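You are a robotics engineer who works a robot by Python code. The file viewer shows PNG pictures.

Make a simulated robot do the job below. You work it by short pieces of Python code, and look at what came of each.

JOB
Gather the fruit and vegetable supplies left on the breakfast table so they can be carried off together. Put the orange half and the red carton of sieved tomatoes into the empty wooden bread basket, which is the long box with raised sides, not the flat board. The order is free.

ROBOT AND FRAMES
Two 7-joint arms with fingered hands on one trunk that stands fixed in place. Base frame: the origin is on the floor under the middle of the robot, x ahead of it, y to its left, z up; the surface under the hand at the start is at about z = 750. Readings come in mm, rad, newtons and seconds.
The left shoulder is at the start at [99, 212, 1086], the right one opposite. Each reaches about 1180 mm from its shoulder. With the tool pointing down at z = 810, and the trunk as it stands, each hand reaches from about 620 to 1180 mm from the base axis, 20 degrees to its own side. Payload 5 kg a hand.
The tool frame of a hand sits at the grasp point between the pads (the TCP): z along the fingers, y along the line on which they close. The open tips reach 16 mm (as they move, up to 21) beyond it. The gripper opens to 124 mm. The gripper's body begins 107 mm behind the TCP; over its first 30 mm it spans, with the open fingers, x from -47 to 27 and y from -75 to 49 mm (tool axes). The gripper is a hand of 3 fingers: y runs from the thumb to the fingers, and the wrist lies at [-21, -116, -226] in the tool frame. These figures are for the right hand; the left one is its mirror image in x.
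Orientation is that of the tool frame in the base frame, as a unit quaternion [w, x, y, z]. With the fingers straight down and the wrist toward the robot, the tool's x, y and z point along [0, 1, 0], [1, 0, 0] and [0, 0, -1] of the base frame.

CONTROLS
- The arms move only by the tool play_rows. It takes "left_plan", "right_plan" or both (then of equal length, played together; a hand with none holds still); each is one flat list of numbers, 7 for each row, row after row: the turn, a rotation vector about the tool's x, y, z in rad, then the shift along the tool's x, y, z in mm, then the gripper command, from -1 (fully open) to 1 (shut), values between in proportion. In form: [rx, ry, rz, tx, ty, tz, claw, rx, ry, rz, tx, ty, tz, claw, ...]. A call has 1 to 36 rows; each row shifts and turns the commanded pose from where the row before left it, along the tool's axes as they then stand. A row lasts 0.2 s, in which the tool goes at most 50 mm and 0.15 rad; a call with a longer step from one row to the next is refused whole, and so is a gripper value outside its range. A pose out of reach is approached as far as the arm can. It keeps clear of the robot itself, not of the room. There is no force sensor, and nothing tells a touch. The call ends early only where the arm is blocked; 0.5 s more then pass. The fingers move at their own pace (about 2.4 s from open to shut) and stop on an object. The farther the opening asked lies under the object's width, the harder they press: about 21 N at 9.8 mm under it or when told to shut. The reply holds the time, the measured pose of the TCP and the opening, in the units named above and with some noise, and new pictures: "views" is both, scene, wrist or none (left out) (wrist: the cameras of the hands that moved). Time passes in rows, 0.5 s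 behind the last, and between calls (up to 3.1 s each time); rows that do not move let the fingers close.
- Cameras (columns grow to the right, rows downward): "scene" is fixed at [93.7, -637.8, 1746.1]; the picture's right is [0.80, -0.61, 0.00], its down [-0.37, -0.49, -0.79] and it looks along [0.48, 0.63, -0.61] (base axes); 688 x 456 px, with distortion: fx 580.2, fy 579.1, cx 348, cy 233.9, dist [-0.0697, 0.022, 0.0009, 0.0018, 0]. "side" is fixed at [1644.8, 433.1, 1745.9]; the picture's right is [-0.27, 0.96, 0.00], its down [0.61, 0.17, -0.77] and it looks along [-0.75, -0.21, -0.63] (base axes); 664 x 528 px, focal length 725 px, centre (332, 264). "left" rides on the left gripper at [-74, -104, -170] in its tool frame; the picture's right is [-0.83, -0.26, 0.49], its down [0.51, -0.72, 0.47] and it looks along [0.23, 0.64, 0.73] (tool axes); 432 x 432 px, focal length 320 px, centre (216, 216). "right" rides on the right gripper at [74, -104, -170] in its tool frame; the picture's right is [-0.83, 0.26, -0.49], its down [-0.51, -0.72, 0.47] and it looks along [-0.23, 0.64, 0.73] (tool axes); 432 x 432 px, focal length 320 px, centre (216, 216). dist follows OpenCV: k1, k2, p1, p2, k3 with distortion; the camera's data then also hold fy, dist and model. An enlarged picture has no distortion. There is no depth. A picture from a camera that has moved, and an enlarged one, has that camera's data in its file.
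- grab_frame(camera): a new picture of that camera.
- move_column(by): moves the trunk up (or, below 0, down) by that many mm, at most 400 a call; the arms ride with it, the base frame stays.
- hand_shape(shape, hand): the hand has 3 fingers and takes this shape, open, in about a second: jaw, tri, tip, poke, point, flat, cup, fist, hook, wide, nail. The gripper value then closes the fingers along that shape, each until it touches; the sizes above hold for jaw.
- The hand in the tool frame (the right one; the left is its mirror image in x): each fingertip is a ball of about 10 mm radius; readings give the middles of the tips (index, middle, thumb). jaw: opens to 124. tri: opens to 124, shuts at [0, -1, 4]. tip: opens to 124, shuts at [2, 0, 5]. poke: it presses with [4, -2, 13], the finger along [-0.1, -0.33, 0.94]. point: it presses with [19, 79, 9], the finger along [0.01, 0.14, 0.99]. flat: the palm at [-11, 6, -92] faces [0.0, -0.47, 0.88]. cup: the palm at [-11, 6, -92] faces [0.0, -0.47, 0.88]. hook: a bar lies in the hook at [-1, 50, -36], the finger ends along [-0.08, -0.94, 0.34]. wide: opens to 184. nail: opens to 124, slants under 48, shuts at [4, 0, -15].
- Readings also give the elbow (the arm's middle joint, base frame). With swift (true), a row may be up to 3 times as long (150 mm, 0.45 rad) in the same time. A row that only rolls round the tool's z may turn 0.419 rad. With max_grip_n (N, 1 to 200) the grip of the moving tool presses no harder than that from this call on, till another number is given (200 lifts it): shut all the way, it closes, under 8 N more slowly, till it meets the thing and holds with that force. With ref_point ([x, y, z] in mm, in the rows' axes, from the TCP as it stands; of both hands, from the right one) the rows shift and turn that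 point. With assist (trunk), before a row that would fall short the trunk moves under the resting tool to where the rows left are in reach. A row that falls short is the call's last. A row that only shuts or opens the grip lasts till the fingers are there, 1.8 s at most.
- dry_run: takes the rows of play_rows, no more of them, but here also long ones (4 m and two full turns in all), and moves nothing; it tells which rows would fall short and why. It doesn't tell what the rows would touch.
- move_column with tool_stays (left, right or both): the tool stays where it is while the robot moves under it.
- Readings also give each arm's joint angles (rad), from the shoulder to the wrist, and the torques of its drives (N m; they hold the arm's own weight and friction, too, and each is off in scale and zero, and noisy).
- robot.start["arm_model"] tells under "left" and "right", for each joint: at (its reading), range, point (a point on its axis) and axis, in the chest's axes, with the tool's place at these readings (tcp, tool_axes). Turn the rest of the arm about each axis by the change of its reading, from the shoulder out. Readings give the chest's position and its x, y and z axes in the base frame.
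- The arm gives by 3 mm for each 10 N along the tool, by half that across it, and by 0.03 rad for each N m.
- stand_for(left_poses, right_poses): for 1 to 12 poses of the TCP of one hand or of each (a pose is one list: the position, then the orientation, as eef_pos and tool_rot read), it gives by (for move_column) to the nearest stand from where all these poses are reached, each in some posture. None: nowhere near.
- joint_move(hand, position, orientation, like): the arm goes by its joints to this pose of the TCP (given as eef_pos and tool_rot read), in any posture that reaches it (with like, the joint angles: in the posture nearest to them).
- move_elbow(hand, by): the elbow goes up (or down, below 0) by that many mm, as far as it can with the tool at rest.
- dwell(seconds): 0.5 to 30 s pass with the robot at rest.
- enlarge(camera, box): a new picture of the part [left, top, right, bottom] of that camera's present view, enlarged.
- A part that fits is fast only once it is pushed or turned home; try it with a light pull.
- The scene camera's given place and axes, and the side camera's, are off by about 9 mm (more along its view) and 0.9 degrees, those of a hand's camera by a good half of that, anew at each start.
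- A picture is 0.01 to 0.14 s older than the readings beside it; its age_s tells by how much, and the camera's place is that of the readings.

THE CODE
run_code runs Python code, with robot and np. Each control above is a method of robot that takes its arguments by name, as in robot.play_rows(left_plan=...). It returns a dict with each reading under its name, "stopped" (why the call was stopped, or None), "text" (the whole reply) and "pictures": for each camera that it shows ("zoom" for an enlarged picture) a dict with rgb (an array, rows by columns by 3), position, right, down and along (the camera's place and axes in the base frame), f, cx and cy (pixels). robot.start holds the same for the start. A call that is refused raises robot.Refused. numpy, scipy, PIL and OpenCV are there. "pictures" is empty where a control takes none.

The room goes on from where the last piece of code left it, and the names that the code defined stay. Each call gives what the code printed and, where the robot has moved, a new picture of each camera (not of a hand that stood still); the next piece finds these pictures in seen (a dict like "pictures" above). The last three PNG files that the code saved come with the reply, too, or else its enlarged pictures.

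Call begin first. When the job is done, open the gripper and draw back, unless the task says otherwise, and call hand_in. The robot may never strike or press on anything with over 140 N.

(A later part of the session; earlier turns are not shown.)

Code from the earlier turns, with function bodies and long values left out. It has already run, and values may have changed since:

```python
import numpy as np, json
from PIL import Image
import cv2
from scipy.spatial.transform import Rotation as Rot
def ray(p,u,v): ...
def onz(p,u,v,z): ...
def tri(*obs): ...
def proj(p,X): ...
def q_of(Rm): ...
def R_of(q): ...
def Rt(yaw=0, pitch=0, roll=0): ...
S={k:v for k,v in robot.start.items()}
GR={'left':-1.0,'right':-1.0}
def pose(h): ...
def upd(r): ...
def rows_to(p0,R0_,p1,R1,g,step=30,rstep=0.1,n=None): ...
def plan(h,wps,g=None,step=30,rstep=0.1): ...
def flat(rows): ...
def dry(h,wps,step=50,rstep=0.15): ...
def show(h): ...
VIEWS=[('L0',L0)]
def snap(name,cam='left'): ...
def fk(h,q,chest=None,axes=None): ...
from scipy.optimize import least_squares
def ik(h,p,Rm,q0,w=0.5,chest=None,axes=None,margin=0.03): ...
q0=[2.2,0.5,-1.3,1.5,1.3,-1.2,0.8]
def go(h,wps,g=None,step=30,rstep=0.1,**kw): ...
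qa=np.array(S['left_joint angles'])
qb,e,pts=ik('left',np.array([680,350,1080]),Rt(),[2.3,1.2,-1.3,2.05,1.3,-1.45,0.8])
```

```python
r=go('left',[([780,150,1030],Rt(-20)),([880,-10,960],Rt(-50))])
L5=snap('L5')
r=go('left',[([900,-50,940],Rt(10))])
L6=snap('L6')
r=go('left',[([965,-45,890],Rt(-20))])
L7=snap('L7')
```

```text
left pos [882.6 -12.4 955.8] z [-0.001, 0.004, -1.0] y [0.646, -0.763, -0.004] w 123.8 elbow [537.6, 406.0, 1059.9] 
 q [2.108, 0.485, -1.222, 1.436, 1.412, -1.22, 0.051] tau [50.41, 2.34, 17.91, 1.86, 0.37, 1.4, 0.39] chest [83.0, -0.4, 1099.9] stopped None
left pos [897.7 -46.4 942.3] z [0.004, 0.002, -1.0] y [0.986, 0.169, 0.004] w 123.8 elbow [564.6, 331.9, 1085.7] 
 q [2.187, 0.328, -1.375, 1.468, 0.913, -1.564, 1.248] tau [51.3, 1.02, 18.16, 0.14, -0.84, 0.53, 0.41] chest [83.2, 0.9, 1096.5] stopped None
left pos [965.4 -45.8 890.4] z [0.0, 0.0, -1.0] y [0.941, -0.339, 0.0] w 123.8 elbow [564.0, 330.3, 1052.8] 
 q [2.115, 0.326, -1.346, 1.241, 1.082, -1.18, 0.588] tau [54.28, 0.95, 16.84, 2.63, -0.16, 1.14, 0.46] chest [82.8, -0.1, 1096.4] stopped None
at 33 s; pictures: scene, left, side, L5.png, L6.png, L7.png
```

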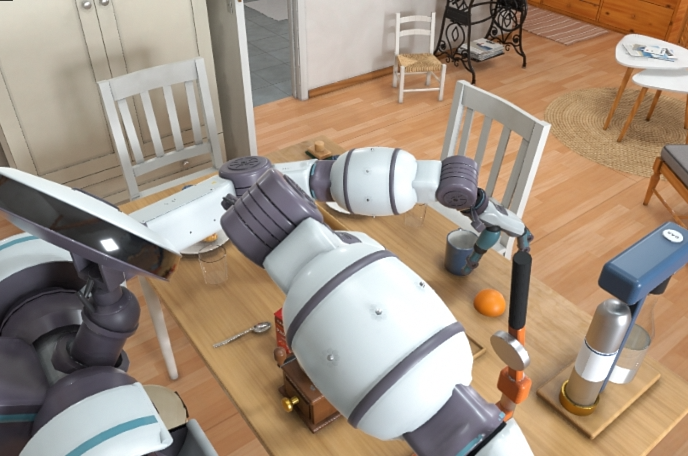

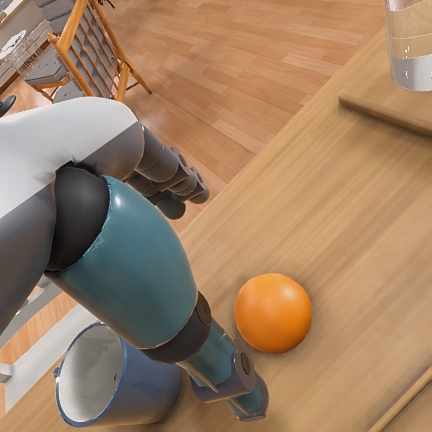

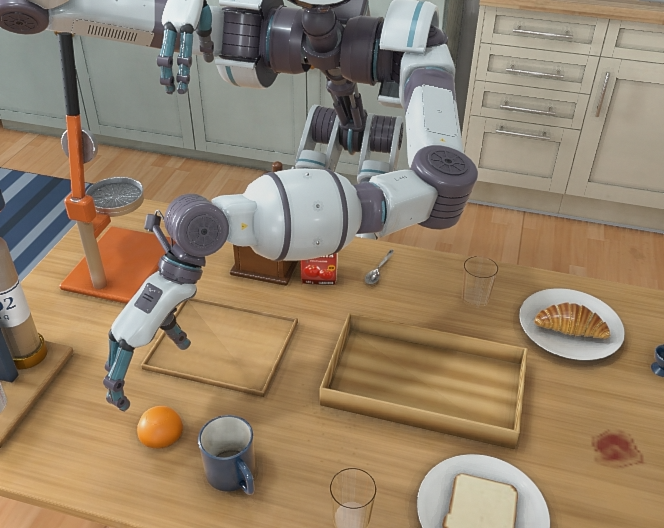

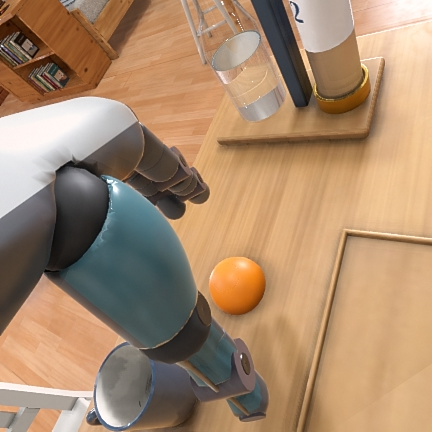

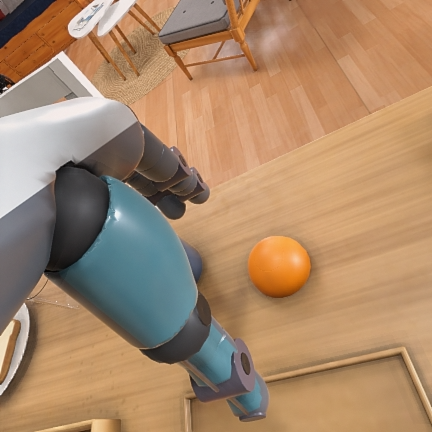

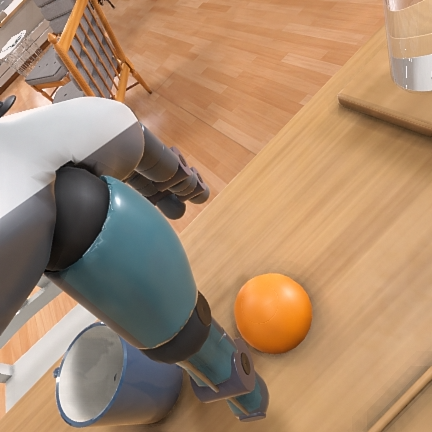

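```python
def camR(p):
    M=np.stack([p['right'],p['down'],p['along']],1);U,_,Vt=np.linalg.svd(M);return U@Vt
hm=np.full((432,432),255,np.uint8)
cv2.fillPoly(hm,[np.array([(0,108),(85,88),(135,100),(185,145),(218,195),(195,225),(205,285),(255,345),(276,400),(268,430),(230,428),(185,400),(140,360),(45,285),(0,345)])],0)
sift=cv2.SIFT_create(contrastThreshold=0.015)
def feats(p):
    g=cv2.resize(cv2.cvtColor(p['rgb'],cv2.COLOR_RGB2GRAY),None,fx=2,fy=2,interpolation=cv2.INTER_CUBIC)
    k,d=sift.detectAndCompute(g,cv2.resize(hm,None,fx=2,fy=2))
    return np.array([x.pt for x in k])/2+0.25-0.125,d
def matches(views):
    F=[feats(p) for n,p in views];out=[]
    for i in range(len(views)):
        for j in range(i+1,len(views)):
            m=cv2.BFMatcher().knnMatch(F[i][1],F[j][1],k=2);c=0
            for a,b in m:
                if a.distance<0.7*b.distance:
                    u=F[i][0][a.queryIdx];v=F[j][0][a.trainIdx]
                    X,e=tri((views[i][1],*u),(views[j][1],*v))
                    dd=(X-views[i][1]['position'])@views[i][1]['along']
                    if dd>100 and e[0]/dd<0.012 and X[2]>-300: out.append((i,j,*u,*v,*X));c+=1
            if c: print(views[i][0],views[j][0],c,end='; ')
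    return np.array(out)
M=matches(VIEWS);print(len(M), np.histogram(M[:,8],bins=[-300,100,600,720,740,750,760,780,820,2000]))
def omask(rgb):
    h=cv2.cvtColor(rgb,cv2.COLOR_RGB2HSV)
    return ((h[...,1]>175)&(h[...,0]>8)&(h[...,0]<22)&(h[...,2]>110)).astype(np.uint8)
def ocontour(p,c=(975,-48,760),rad=55):
    u=proj(p,c)[0];dd=(np.array(c)-p['position'])@p['along'];rr=rad*p['f']/dd*1.2
    m=omask(p['rgb']);yy,xx=np.mgrid[:m.shape[0],:m.shape[1]];m[(xx-u[0])**2+(yy-u[1])**2>rr*rr]=0
    m=cv2.morphologyEx(m,cv2.MORPH_OPEN,np.ones((3,3),np.uint8))
    cs,_=cv2.findContours(m,cv2.RETR_EXTERNAL,cv2.CHAIN_APPROX_NONE);c_=max(cs,key=cv2.contourArea)
    return cv2.convexHull(c_)[:,0,:].astype(float)+0.5
ims=[]
OC={}
for n,p in VIEWS:
    if n in('L2','L3','L5','L6','L7'):
        c=ocontour(p);OC[n]=c;u=c.mean(0).astype(int);im=cv2.resize(p['rgb'][u[1]-55:u[1]+55,u[0]-55:u[0]+55],None,fx=3,fy=3,interpolation=cv2.INTER_CUBIC)
        cv2.polylines(im,[((c-u+55)*3).astype(np.int32)],True,(0,0,255),1);ims.append(im)
Image.fromarray(np.hstack(ims)).save('a.png')
```

```text
L0 L1 86; L0 L2 5; L0 L3 4; L0 L4 171; L0 L5 1; L0 L6 16; L0 L7 1; L1 L2 11; L1 L3 7; L1 L4 194; L1 L5 2; L1 L6 24; L1 L7 3; L2 L3 144; L2 L4 12; L2 L5 27; L2 L6 26; L2 L7 80; L3 L4 8; L3 L5 24; L3 L6 27; L3 L7 144; L4 L5 1; L4 L6 35; L5 L6 8; L5 L7 15; L6 L7 21; 1097 (array([334, 352,  44,  12,  19,  40, 147, 100,  49]), array([-300,  100,  600,  720,  740,  750,  760,  780,  820, 2000]))
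at 33 s; pictures: a.png
```

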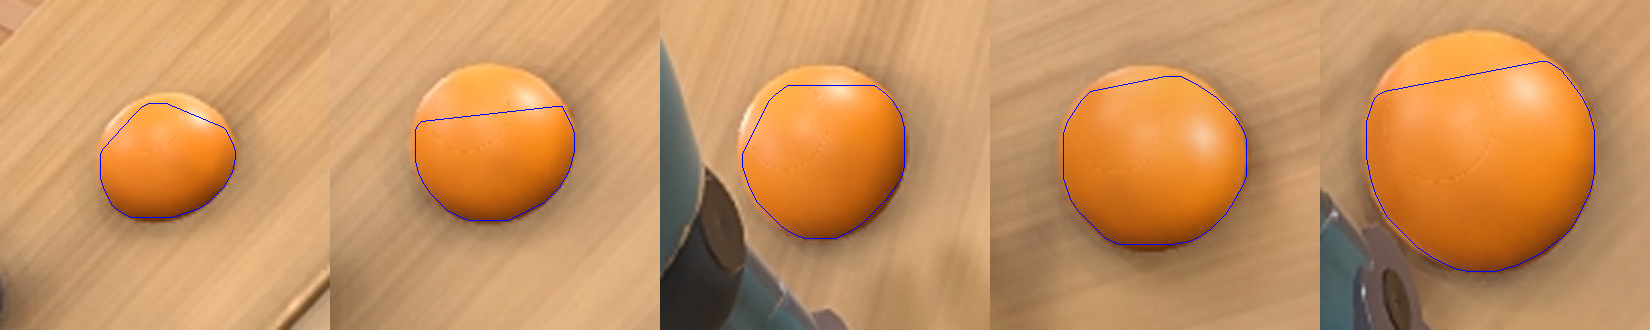

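```python
def omask(rgb):
    h=cv2.cvtColor(rgb,cv2.COLOR_RGB2HSV);a=rgb.astype(int)
    return (((h[...,1]>168)&(h[...,0]>5)&(h[...,0]<22)&(h[...,2]>70))|(a[...,0]>232)).astype(np.uint8)
ims=[]
for n,p in VIEWS:
    if n in('L2','L3','L5','L6','L7'):
        c=ocontour(p);OC[n]=c;u=c.mean(0).astype(int);im=cv2.resize(p['rgb'][u[1]-55:u[1]+55,u[0]-55:u[0]+55],None,fx=3,fy=3,interpolation=cv2.INTER_CUBIC)
        cv2.polylines(im,[((c-u+55)*3).astype(np.int32)],True,(0,0,255),1);ims.append(im)
Image.fromarray(np.hstack(ims)).save('a.png')
def corr(p,x,dx=None):
    Rm=camR(p);q=dict(p);pos=np.array(p['position'],float)+Rm@x[:3];Rm=Rm@Rot.from_rotvec(x[3:6]).as_matrix()
    if dx is not None: pos=pos+dx[:3];Rm=Rot.from_rotvec(dx[3:]).as_matrix()@Rm
    q['position']=pos;q['right'],q['down'],q['along']=Rm.T;return q
th=np.linspace(0,2*np.pi,72,endpoint=False);ph=np.linspace(0,np.pi/2,20)
HE=np.array([[np.cos(t)*np.cos(f),np.sin(t)*np.cos(f),np.sin(f)] for t in th for f in ph])
DIR=np.stack([np.cos(th[::3]),np.sin(th[::3])],1)
I=M[:,0].astype(int);J=M[:,1].astype(int);nV=len(VIEWS)
def resid(x):
    cams=[corr(p,x[:6],x[11+6*i:17+6*i]) for i,(n,p) in enumerate(VIEWS)]
    Rs=np.array([np.stack([c['right'],c['down'],c['along']],1) for c in cams]);O=np.array([c['position'] for c in cams])
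    def rr(I,uv):
        d=np.c_[(uv-216)/319.7,np.ones(len(uv))];d=np.einsum('nij,nj->ni',Rs[I],d);return d/np.linalg.norm(d,axis=1)[:,None]
    a=rr(I,M[:,2:4]);b=rr(J,M[:,4:6]);t=O[J]-O[I];t/=np.linalg.norm(t,axis=1)[:,None]
    e=np.einsum('ni,ni->n',np.cross(a,b),t)/np.sqrt((np.cross(a,t)**2).sum(1)+(np.cross(b,t)**2).sum(1))*319.7/0.4
    out=[e]
    pts=HE*[x[9],x[9],x[10]]+x[6:9]
    for (n,p),c in zip(VIEWS,cams):
        if n in OC: out.append(((proj(c,pts)@DIR.T).max(0)-(OC[n]@DIR.T).max(0)-0.4)/0.7)
    out.append(x[:3]/3.5);out.append(x[3:6]/0.006)
    out.append((x[11:].reshape(-1,6)/[0.6,0.6,0.6,0.0015,0.0015,0.0015]).ravel())
    return np.concatenate(out)
x0=np.r_[np.zeros(6),975,-48,750,38,38,np.zeros(6*nV)]
s=least_squares(resid,x0,loss='soft_l1',x_scale=np.r_[1,1,1,.002,.002,.002,np.ones(5),np.tile([1,1,1,.002,.002,.002],nV)])
X=s.x;print(X[:3],np.degrees(X[3:6]).round(2).tolist(),X[6:11],np.median(abs(s.fun[:len(M)])))
print(X[11:].reshape(-1,6)*[1,1,1,1000,1000,1000])
print(np.sqrt(np.diag(np.linalg.inv(s.jac.T@s.jac)))[:11].round(3).tolist())
```

```text
[-3.5  3.1  0. ] [-0.66, 0.21, -0.36] [977.7 -43.8 752.8  38.2  44.2] 0.41632245787099803
[[ 0.1 -0.4  0.1  0.3  0.3  0.2]
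 [ 0.5  0.4  0.1  0.4 -0.9  1.5]
 [-0.3  0.  -0.3  0.1  0.2 -1.7]
 [ 0.6 -0.4  0.2  0.   1.2  0.4]
 [-0.6  0.3 -0.4  0.3 -1.2 -1.5]
 [ 0.4  0.3  0.   1.3  1.8  0.3]
 [-0.1  0.2 -0.   0.   0.5 -0.4]
 [-0.5 -0.6  0.3 -2.1 -1.6  1.3]]
[2.483, 2.346, 3.087, 0.003, 0.002, 0.002, 1.355, 1.364, 4.661, 0.231, 1.266]
at 33 s; pictures: a.png
```

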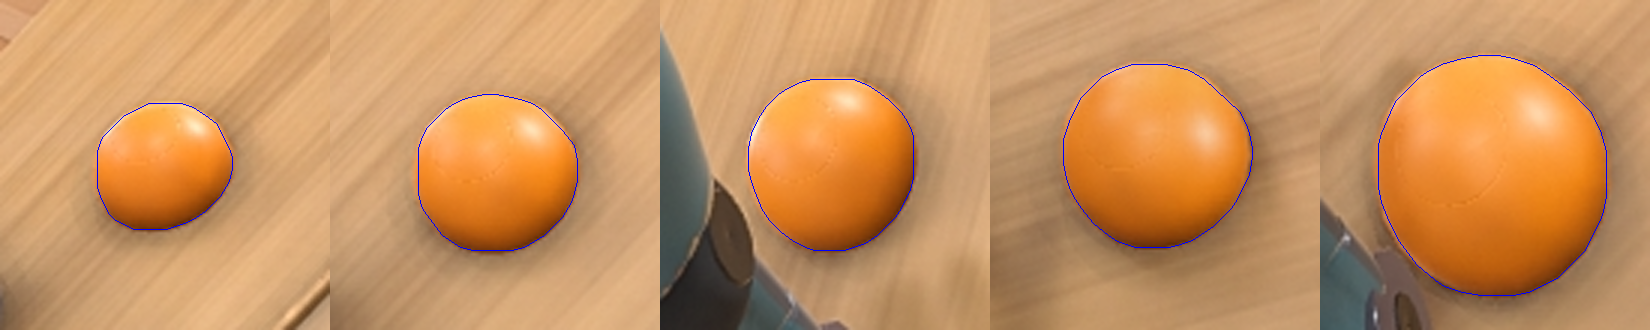

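```python
HEc=X[:6].copy();ORG=X[6:11].copy()
def grip(h,g,n=3,**kw):
    GR[h]=g
    r=upd(robot.play_rows(**{h+'_plan':flat([[0]*6+[g]]*n)},**kw));print('w',S[h+'_grip_width'],S[h+'_fingertips'],S[h+'_eef_pos']);return r
gw=lambda w:1-2*w/124
Rg=Rt(-20)
r=go('left',[([977,-45,850],Rg)])
for w in [70,80,100]: grip('left',gw(w))
L8=snap('L8')
r=robot.enlarge(camera='side',box=[70,350,250,500]); Image.fromarray(r['pictures']['zoom']['rgb']).save('a.png')
r=robot.enlarge(camera='scene',box=[430,230,560,330]); Image.fromarray(r['pictures']['zoom']['rgb']).save('b.png')
```

```text
left pos [977.2 -46.5 850. ] z [-0.002, -0.001, -1.0] y [0.941, -0.339, -0.001] w 123.8 elbow [559.5, 326.1, 1035.4] 
 q [2.07, 0.311, -1.361, 1.196, 1.058, -1.126, 0.574] tau [54.67, 1.6, 16.57, 2.8, -0.26, 1.32, 0.39] chest [82.4, 0.2, 1098.7] stopped None
w 69.9 [[-7.7, 43.9, 4.7], [15.3, 45.1, 4.7], [0.1, -46.8, 4.5]] [977.2, -46.3, 850.5]
w 79.4 [[-7.4, 49.1, 5.3], [14.9, 48.9, 5.1], [-0.5, -50.6, 3.9]] [977.2, -46.4, 850.5]
w 101.1 [[-8.3, 60.3, 5.4], [15.0, 59.2, 4.8], [-0.4, -61.2, 3.4]] [977.2, -46.4, 850.5]
at 39 s; pictures: scene, left, side, L8.png, a.png, b.png
```

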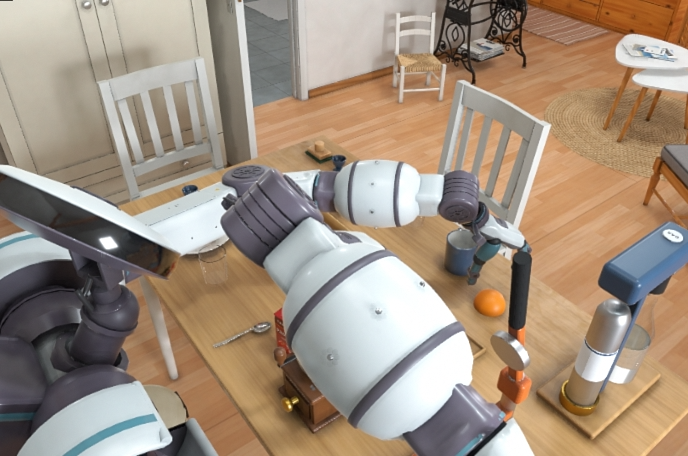

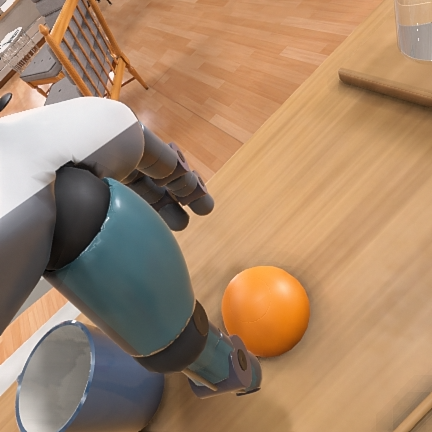

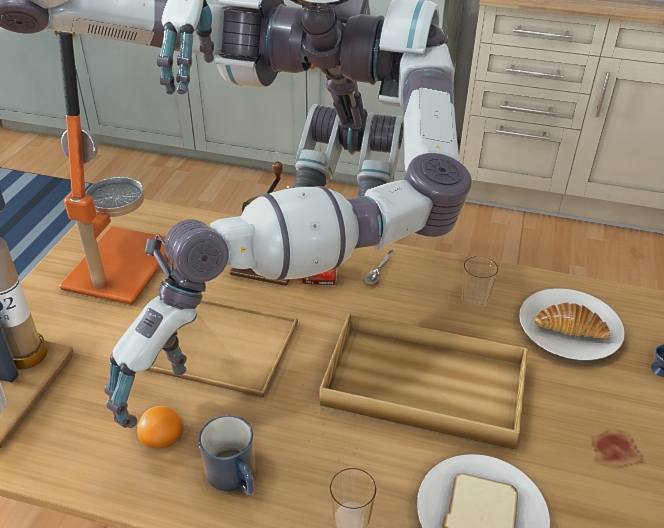

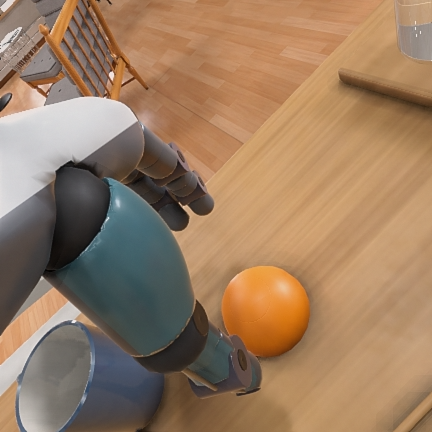

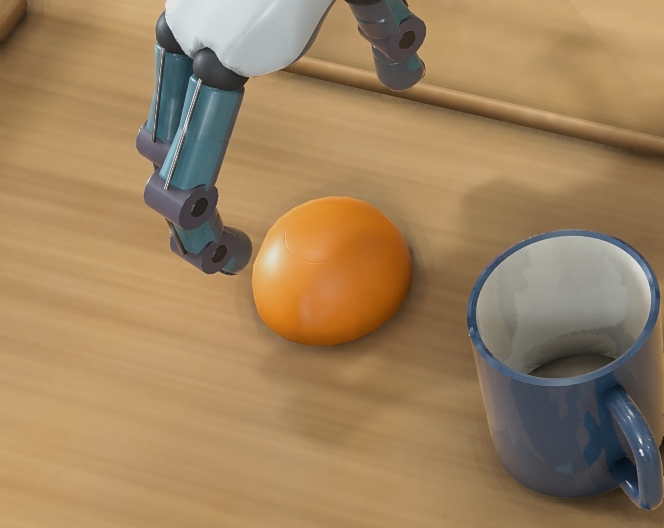

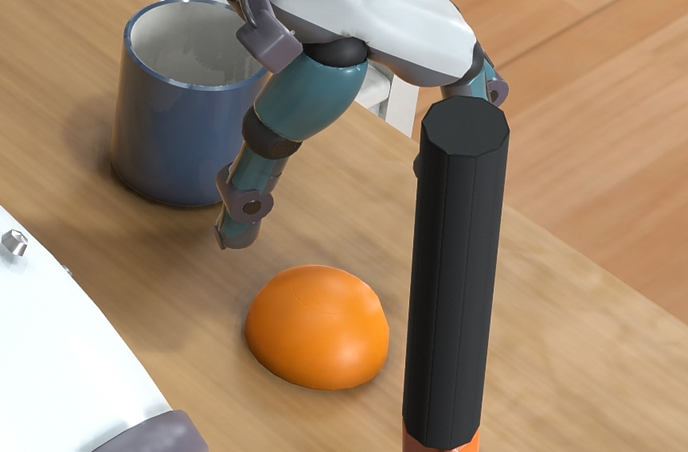

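```python
r=go('left',[([977,-45.5,780],Rg)],step=12)
L9=snap('L9')
def tips(h):
    p,Rm=pose(h);return np.array([p+Rm@np.array(t) for t in S[h+'_fingertips']])
def overlay(p,pts_list,name,sc_=2):
    im=cv2.resize(p['rgb'],None,fx=sc_,fy=sc_,interpolation=cv2.INTER_CUBIC)
    for pts in pts_list:
        for u in proj(p,pts): cv2.circle(im,(int(u[0]*sc_),int(u[1]*sc_)),2,(0,255,0),-1)
    Image.fromarray(im).save(name)
ring=np.c_[ORG[0]+ORG[3]*np.cos(th),ORG[1]+ORG[3]*np.sin(th),np.full(72,ORG[2])]
overlay(corr(L9,HEc),[tips('left'),ring],'c.png')
r=robot.enlarge(camera='side',box=[100,370,220,470]); Image.fromarray(r['pictures']['zoom']['rgb']).save('a.png')
r=robot.enlarge(camera='scene',box=[430,250,550,330]); Image.fromarray(r['pictures']['zoom']['rgb']).save('b.png')
```

```text
left pos [976.9 -45.2 777.8] z [-0.003, 0.0, -1.0] y [0.938, -0.348, -0.003] w 101.1 elbow [556.9, 323.7, 996.7] 
 q [1.997, 0.309, -1.388, 1.18, 1.009, -1.047, 0.579] tau [54.17, 1.29, 16.15, 3.35, -0.27, 1.33, 0.44] chest [82.9, -0.1, 1097.8] stopped None
at 40 s; pictures: scene, left, side, c.png, a.png, b.png
```

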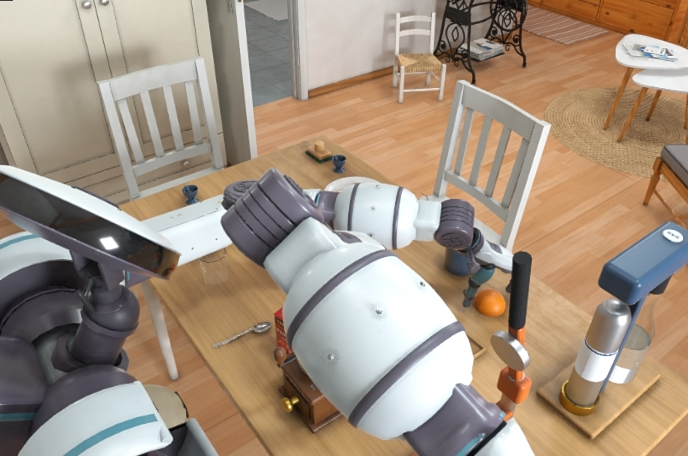

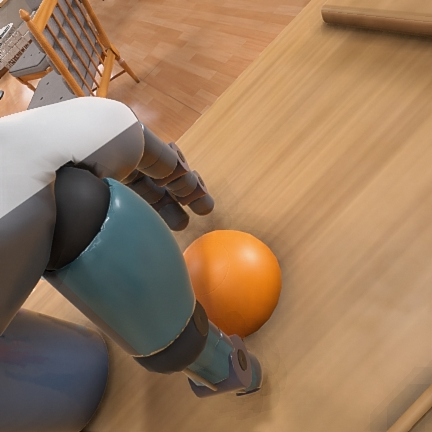

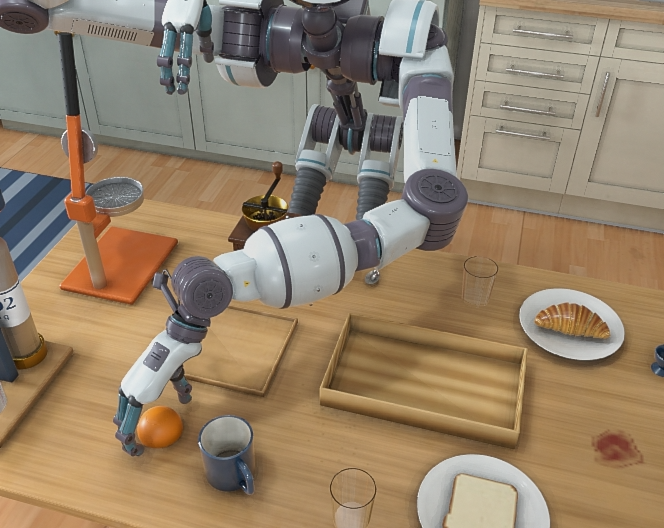

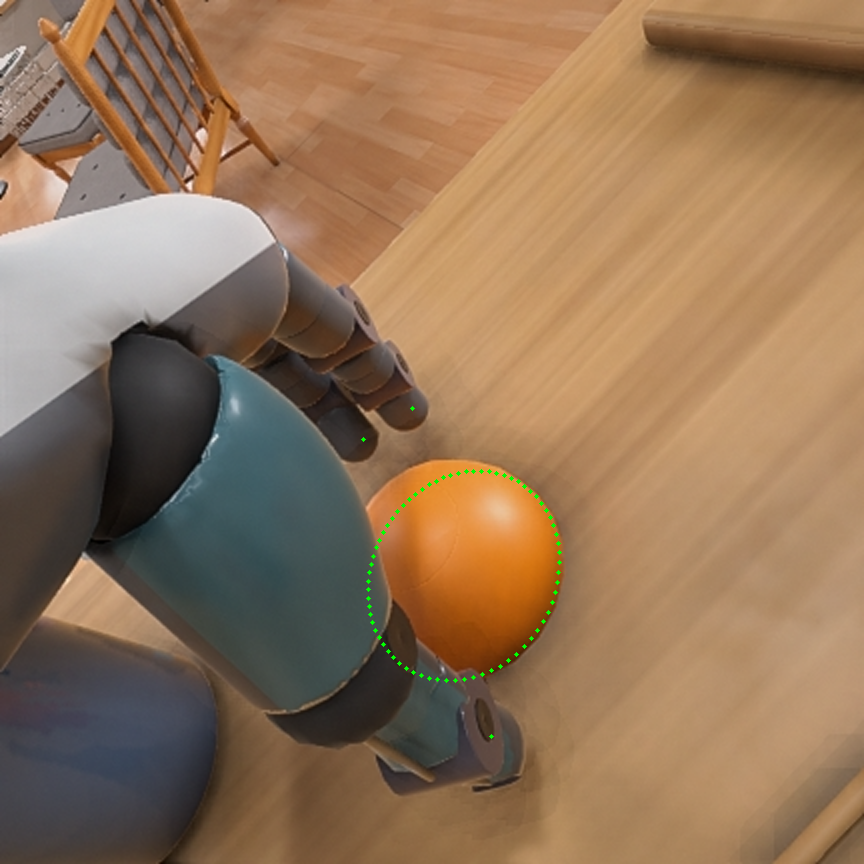

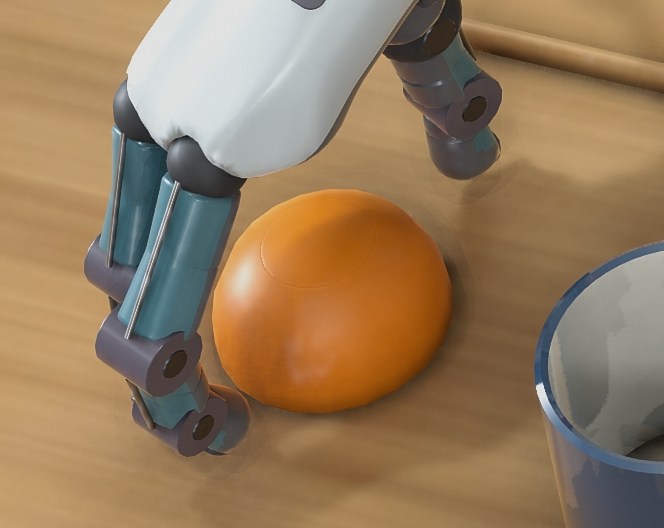

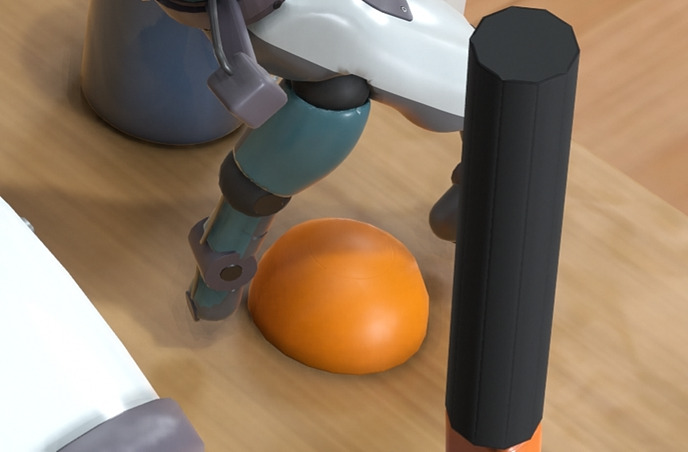

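```python
def probe(h,n,d=2):
    for i in range(n):
        p,Rm=pose(h)
        r=upd(robot.play_rows(**{h+'_plan':flat([[0,0,0]+list(Rm.T@np.array([0,0,-d]))+[GR[h]]])}))
        print(S[h+'_eef_pos'],S[h+'_joint torques'],S[h+'_fingertips'],r['stopped'])
        if r['stopped']: break
probe('left',6)
```

```text
[975.6, -43.0, 777.2] [54.9, 0.86, 17.09, 2.66, -0.09, 1.12, 0.32] [[-8.3, 60.3, 5.4], [15.0, 59.2, 4.8], [-0.4, -61.2, 3.4]] None
[976.4, -43.9, 775.6] [54.26, 0.54, 16.13, 3.28, -0.25, 1.36, 0.39] [[-8.3, 60.3, 5.4], [15.0, 59.2, 4.8], [-0.4, -61.2, 3.4]] None
[975.8, -44.0, 772.4] [53.71, 0.85, 16.34, 3.48, -0.26, 1.3, 0.4] [[-8.3, 60.3, 5.4], [15.0, 59.2, 4.8], [-0.4, -61.2, 3.4]] None
[975.8, -44.2, 770.4] [54.31, 0.51, 16.08, 3.35, -0.2, 1.27, 0.4] [[-8.3, 60.3, 5.4], [15.0, 59.2, 4.8], [-0.4, -61.2, 3.4]] None
[978.1, -43.4, 770.1] [54.12, 1.27, 16.45, 3.49, -0.23, 1.28, 0.38] [[-8.3, 60.3, 5.4], [15.0, 59.2, 4.8], [-0.4, -61.2, 3.4]] None
[975.8, -44.7, 766.8] [54.27, 1.02, 16.15, 3.47, -0.15, 1.25, 0.37] [[-8.3, 60.3, 5.4], [15.0, 59.2, 4.8], [-0.4, -61.2, 3.4]] None
at 43 s; pictures: scene, left, side
```

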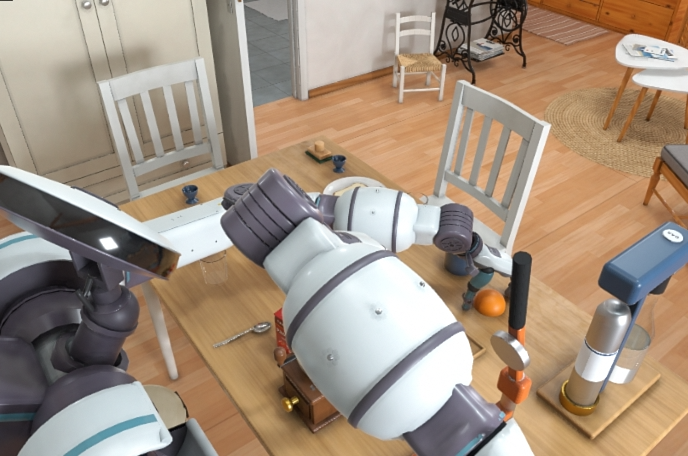

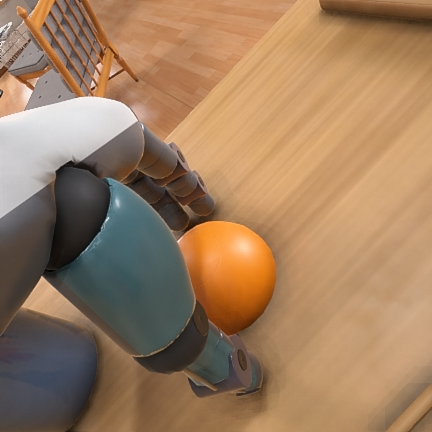

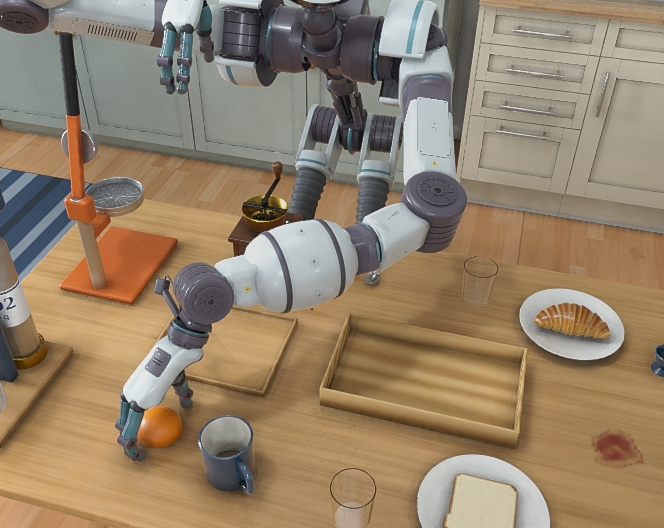

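```python
probe('left',2,1.5)
```

```text
[976.4, -44.2, 765.7] [53.25, 1.59, 15.52, 3.54, -0.14, 1.26, 0.43] [[-8.3, 60.3, 5.4], [15.0, 59.2, 4.8], [-0.4, -61.2, 3.4]] None
[977.2, -45.9, 766.9] [51.08, 0.87, 14.55, 3.79, 0.1, 1.12, 0.41] [[-8.3, 60.3, 5.4], [16.2, 60.5, 6.0], [-0.4, -61.2, 3.4]] None
at 45 s; pictures: scene, side
```

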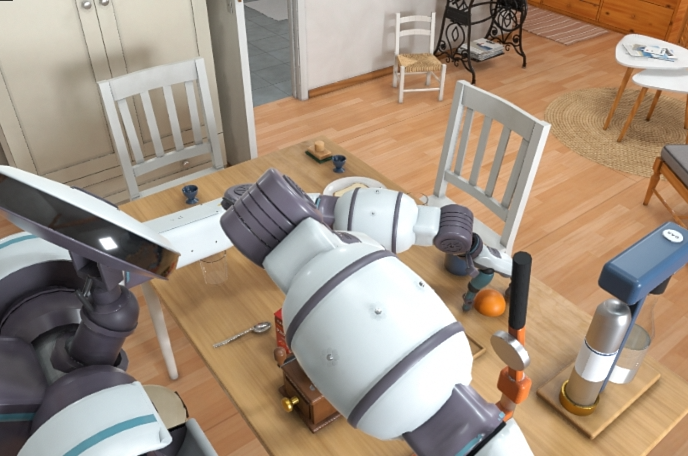

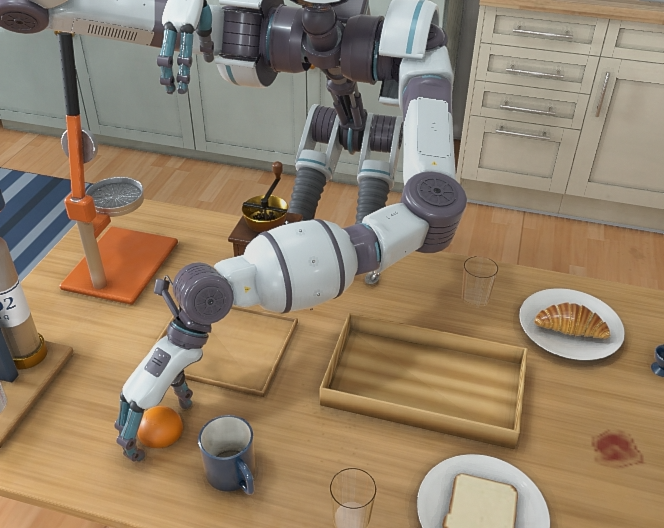

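```python
probe('left',1,-3)
r=grip('left',1.0,n=3,max_grip_n=10);show('left')
r=robot.enlarge(camera='side',box=[100,370,220,470]); Image.fromarray(r['pictures']['zoom']['rgb']).save('a.png')
r=robot.enlarge(camera='scene',box=[430,250,550,330]); Image.fromarray(r['pictures']['zoom']['rgb']).save('b.png')
```

```text
[977.2, -45.9, 767.4] [54.66, 0.48, 16.41, 3.18, -0.07, 1.16, 0.34] [[-8.3, 60.3, 5.4], [16.2, 60.5, 6.0], [-0.4, -61.2, 3.4]] None
w 67.6 [[-7.6, 43.5, 4.5], [14.8, 41.0, 4.8], [0.0, -46.1, 4.1]] [976.2, -45.4, 766.5]
left pos [976.2 -45.4 766.5] z [-0.001, 0.002, -1.0] y [0.938, -0.348, -0.002] w 67.6 elbow [554.6, 324.4, 991.7] 
 q [1.981, 0.305, -1.388, 1.171, 0.998, -1.035, 0.578] tau [54.29, 1.46, 16.34, 3.55, -0.24, 1.35, 0.4] chest [82.7, -0.1, 1097.8] stopped None
at 47 s; pictures: scene, left, side, a.png, b.png
```

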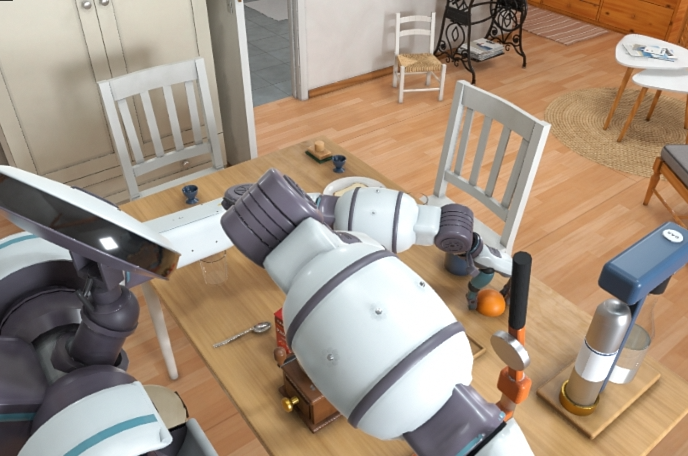

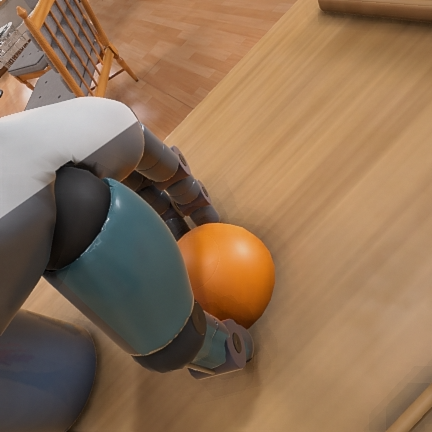

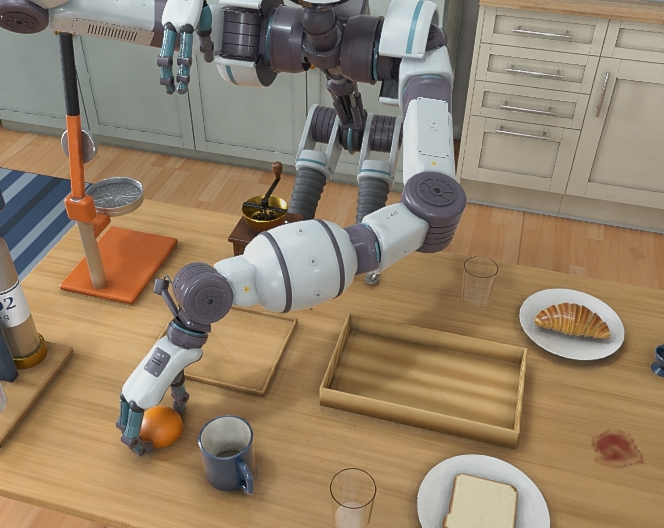

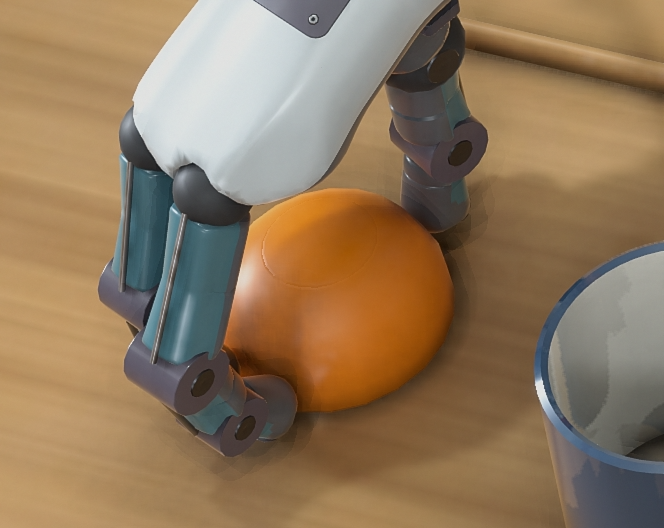

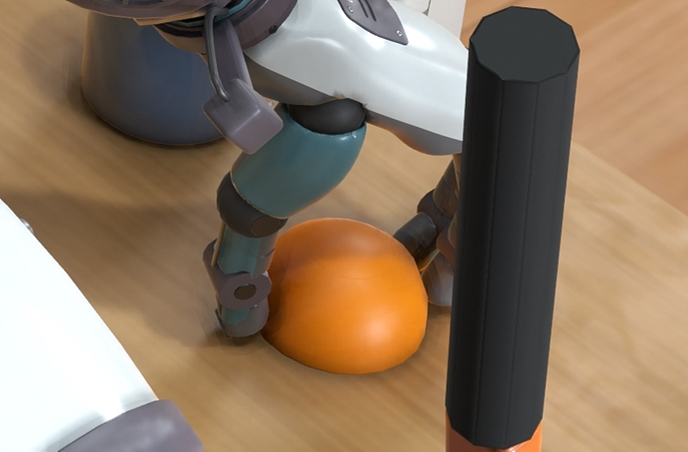

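```python
p,Rm=pose('left')
r=go('left',[(p+[0,0,15],None)],step=3)
Ga=robot.grab_frame(camera='left')['pictures']['left']
upd(robot.dwell(seconds=2));print(S['left_grip_width'],S['left_fingertips'])
Gb=robot.grab_frame(camera='left')['pictures']['left']
Image.fromarray(np.hstack([seen['left']['rgb'],Ga['rgb'],Gb['rgb']])).save('c.png')
r=robot.enlarge(camera='side',box=[100,370,220,470]); Image.fromarray(r['pictures']['zoom']['rgb']).save('a.png')
r=robot.enlarge(camera='scene',box=[430,250,550,330]); Image.fromarray(r['pictures']['zoom']['rgb']).save('b.png')
```

```text
left pos [977.7 -44.4 781.3] z [-0.001, 0.002, -1.0] y [0.938, -0.348, -0.002] w 65.4 elbow [555.0, 323.9, 1001.9] 
 q [2.009, 0.311, -1.398, 1.18, 1.021, -1.045, 0.581] tau [54.28, 0.64, 16.96, 2.87, -0.06, 1.3, 0.35] chest [83.3, -0.2, 1094.7] stopped None
65.4 [[-8.2, 42.2, 4.2], [16.4, 40.9, 4.8], [0.0, -46.1, 4.1]]
at 51 s; pictures: scene, left, side, c.png, a.png, b.png
```

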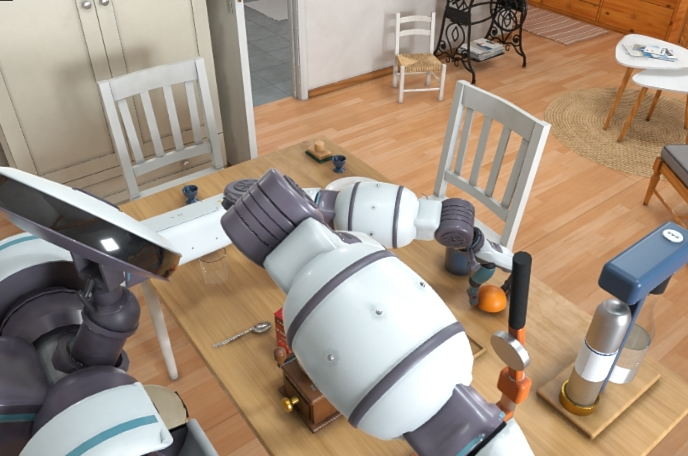

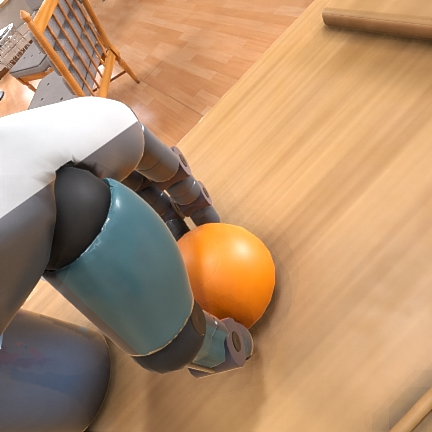

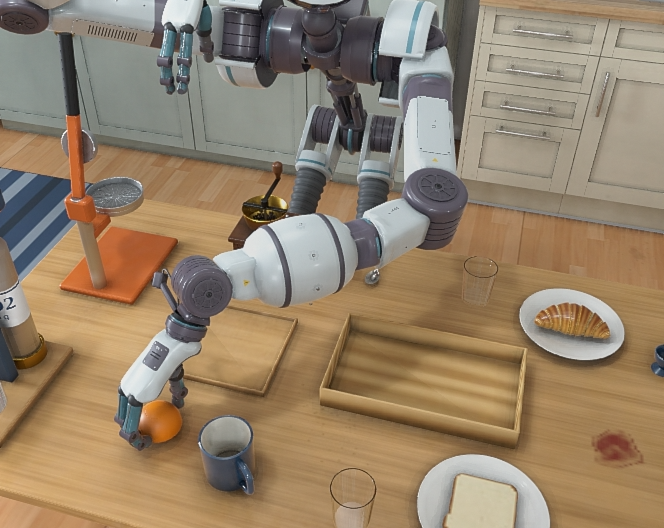

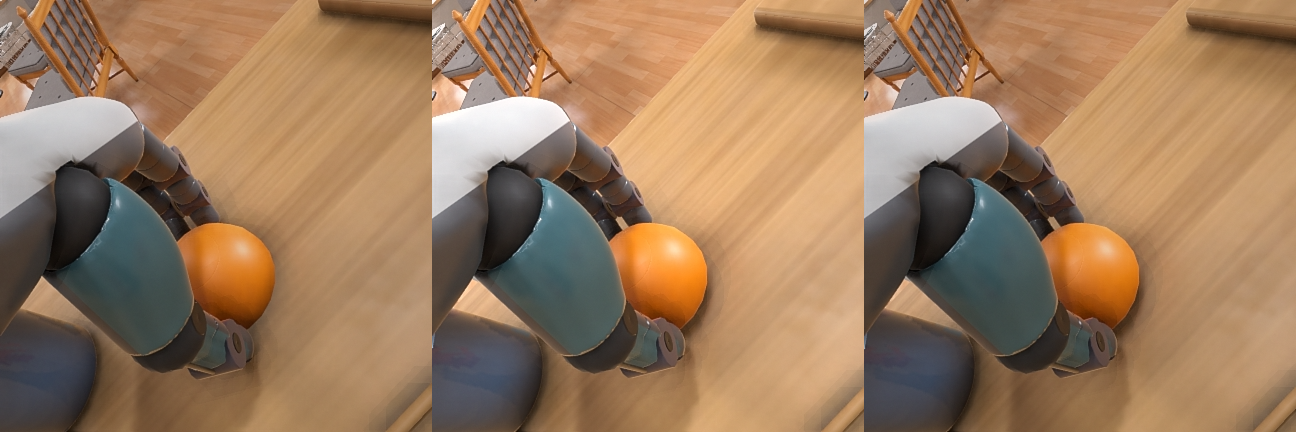

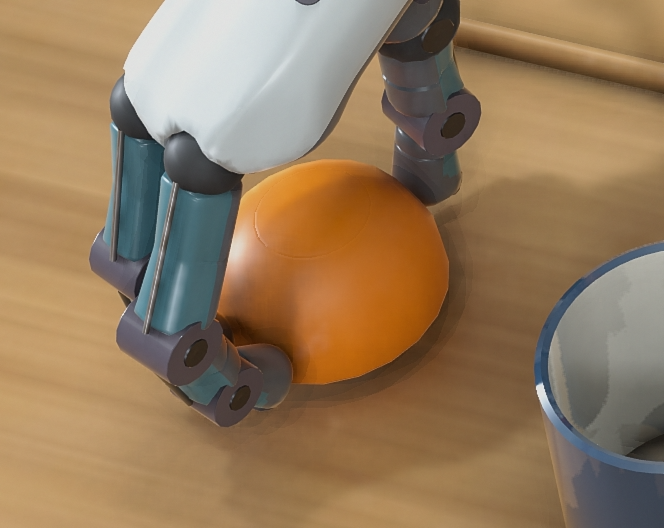

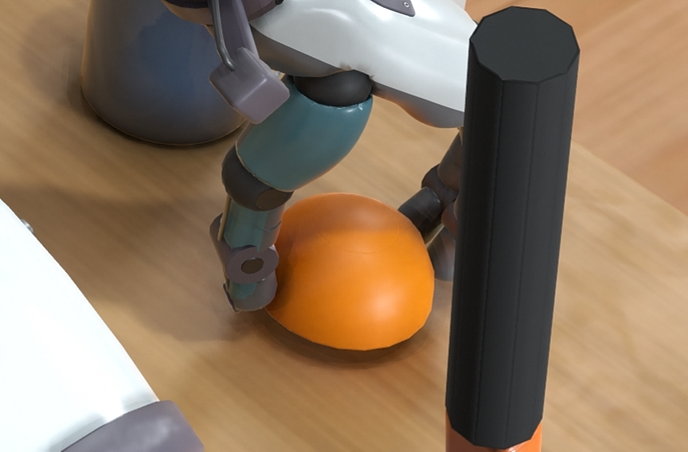

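```python
C={n:corr(p,HEc) for n,p in VIEWS}
print('far right',tri((C['L0'],344,97),(C['L1'],330,183),(C['L4'],366,156.5),(C['L2'],245,323)))
print('near right',tri((C['L0'],418,167),(C['L1'],413,295)))
print('near left',onz(C['L0'],215,279,796),'far left',onz(C['L4'],196,254,796))
r=go('left',[([972,-42,835],None),([850,30,850],None)],step=15)
print(S['left_fingertips'])
if S['left_grip_width']>60:
    r=go('left',[([775,220,850],Rt(-10)),([753,405,850],Rt(0))],step=20)
```

```text
far right (array([850.5, 202.7, 793.9]), array([1. , 2.3, 1.4, 0.7]))
near right (array([653.5, 201. , 792.9]), array([1.3, 1.3]))
near left [650. 538. 796.] far left [849.1 539.7 796. ]
left pos [849.8  31.  850.8] z [0.0, 0.0, -1.0] y [0.938, -0.348, 0.0] w 65.3 elbow [506.8, 457.5, 1022.8] 
 q [2.032, 0.611, -1.356, 1.703, 1.012, -1.218, 0.766] tau [48.11, 2.36, 18.83, 1.58, -0.41, 1.12, 0.34] chest [82.3, 0.3, 1097.6] stopped None
[[-9.7, 42.9, 5.3], [16.4, 40.9, 4.8], [0.0, -46.1, 4.1]]
left pos [750.9 403.5 849.7] z [-0.0, -0.003, -1.0] y [1.0, -0.003, 0.0] w 65.5 elbow [260.2, 661.2, 1054.5] 
 q [1.976, 1.293, -1.321, 1.948, 1.115, -1.112, 0.73] tau [31.93, 7.58, 18.98, 0.66, -0.45, 1.12, 0.43] chest [84.1, 0.6, 1095.4] stopped None
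at 59 s; pictures: scene, left, side
```

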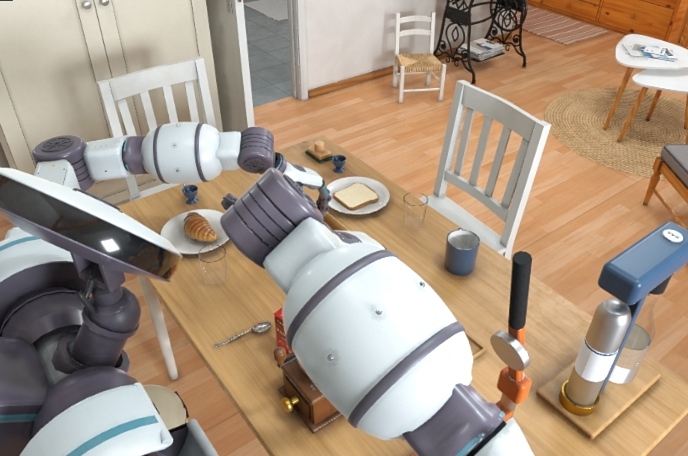

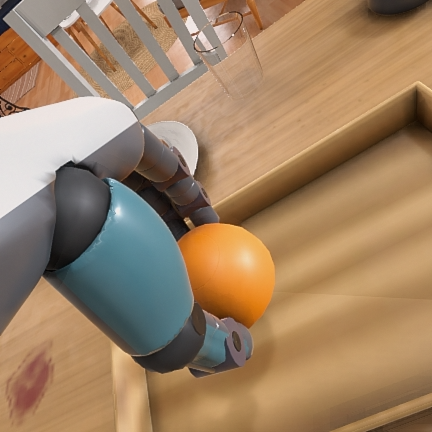

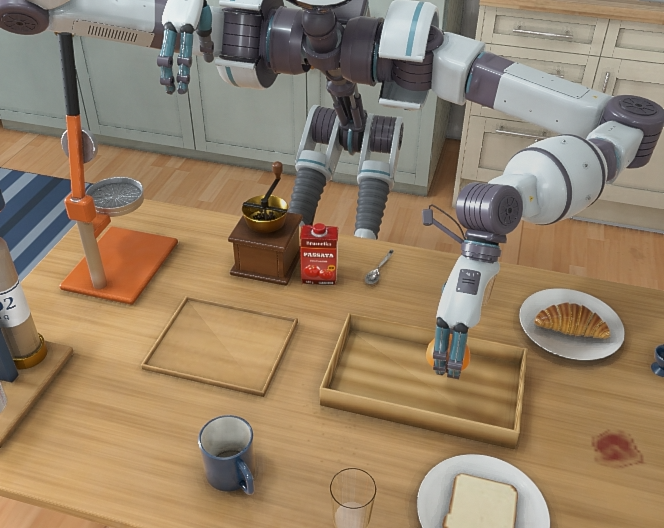

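```python
r=go('left',[([748,415,830],Rt()),([748,415,783],Rt())],step=10)
def probe_until(h,n,d=2,j=(0,1,2),thr=1.2):
    base=None
    ts=[]
    for k in range(2):
        upd(robot.play_rows(**{h+'_plan':[0.]*6+[GR[h]]}));ts.append(S[h+'_joint torques'])
    base=np.mean(ts,0);print('base',base)
    for i in range(n):
        p,Rm=pose(h)
        r=upd(robot.play_rows(**{h+'_plan':flat([[0,0,0]+list(Rm.T@np.array([0,0,-d]))+[GR[h]]])}))
        dt=np.array(S[h+'_joint torques'])-base
        # least-squares vertical force from the torque change
        q=np.array(S[h+'_joint angles']);Jz=np.array([(fk(h,q+1e-4*np.eye(7)[k])[0][2]-fk(h,q)[0][2])/1e-4/1000 for k in range(7)])
        F=-(Jz@dt)/(Jz@Jz)
        print(S[h+'_eef_pos'],dt,'F',round(F,1),S[h+'_grip_width'],r['stopped'])
        if r['stopped'] or F>thr: break
probe_until('left',8,2,thr=2.5)
```

```text
left pos [747.2 415.5 780.8] z [-0.001, -0.004, -1.0] y [1.0, 0.006, -0.001] w 65.5 elbow [252.7, 662.8, 1038.1] 
 q [1.869, 1.306, -1.344, 1.93, 1.028, -1.004, 0.764] tau [31.34, 11.12, 18.77, 1.36, -0.43, 1.28, 0.41] chest [84.2, 0.9, 1095.4] stopped None
base [31.3 11.4 18.8  1.3 -0.4  1.2  0.4]
[747.7, 416.3, 779.0] [-0.5 -0.7  0.3 -0.4 -0.1  0.1  0. ] F 0.3 65.5 None
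[747.5, 416.1, 777.4] [-0.6 -0.5  0.1 -0.1 -0.1  0.   0. ] F 0.5 65.5 None
[747.8, 416.1, 777.4] [-0.5 -0.2  0.2  0.1 -0.   0.  -0. ] F 0.3 65.5 None
[747.7, 415.3, 773.0] [-0.2 -0.3  0.1 -0.   0.1  0.  -0. ] F 0.2 65.5 None
[749.2, 415.9, 771.7] [-0.3 -0.4  0.   0.4  0.  -0.  -0. ] F 0.2 65.5 None
[747.9, 414.7, 769.2] [-0.8 -0.8 -0.3 -0.   0.1 -0.2 -0.1] F 1.0 65.2 None
[747.9, 414.6, 768.8] [-4.4 -1.1 -3.  -0.3  0.2 -0.4 -0. ] F 6.1 65.2 None
at 65 s; pictures: scene, left, side
```

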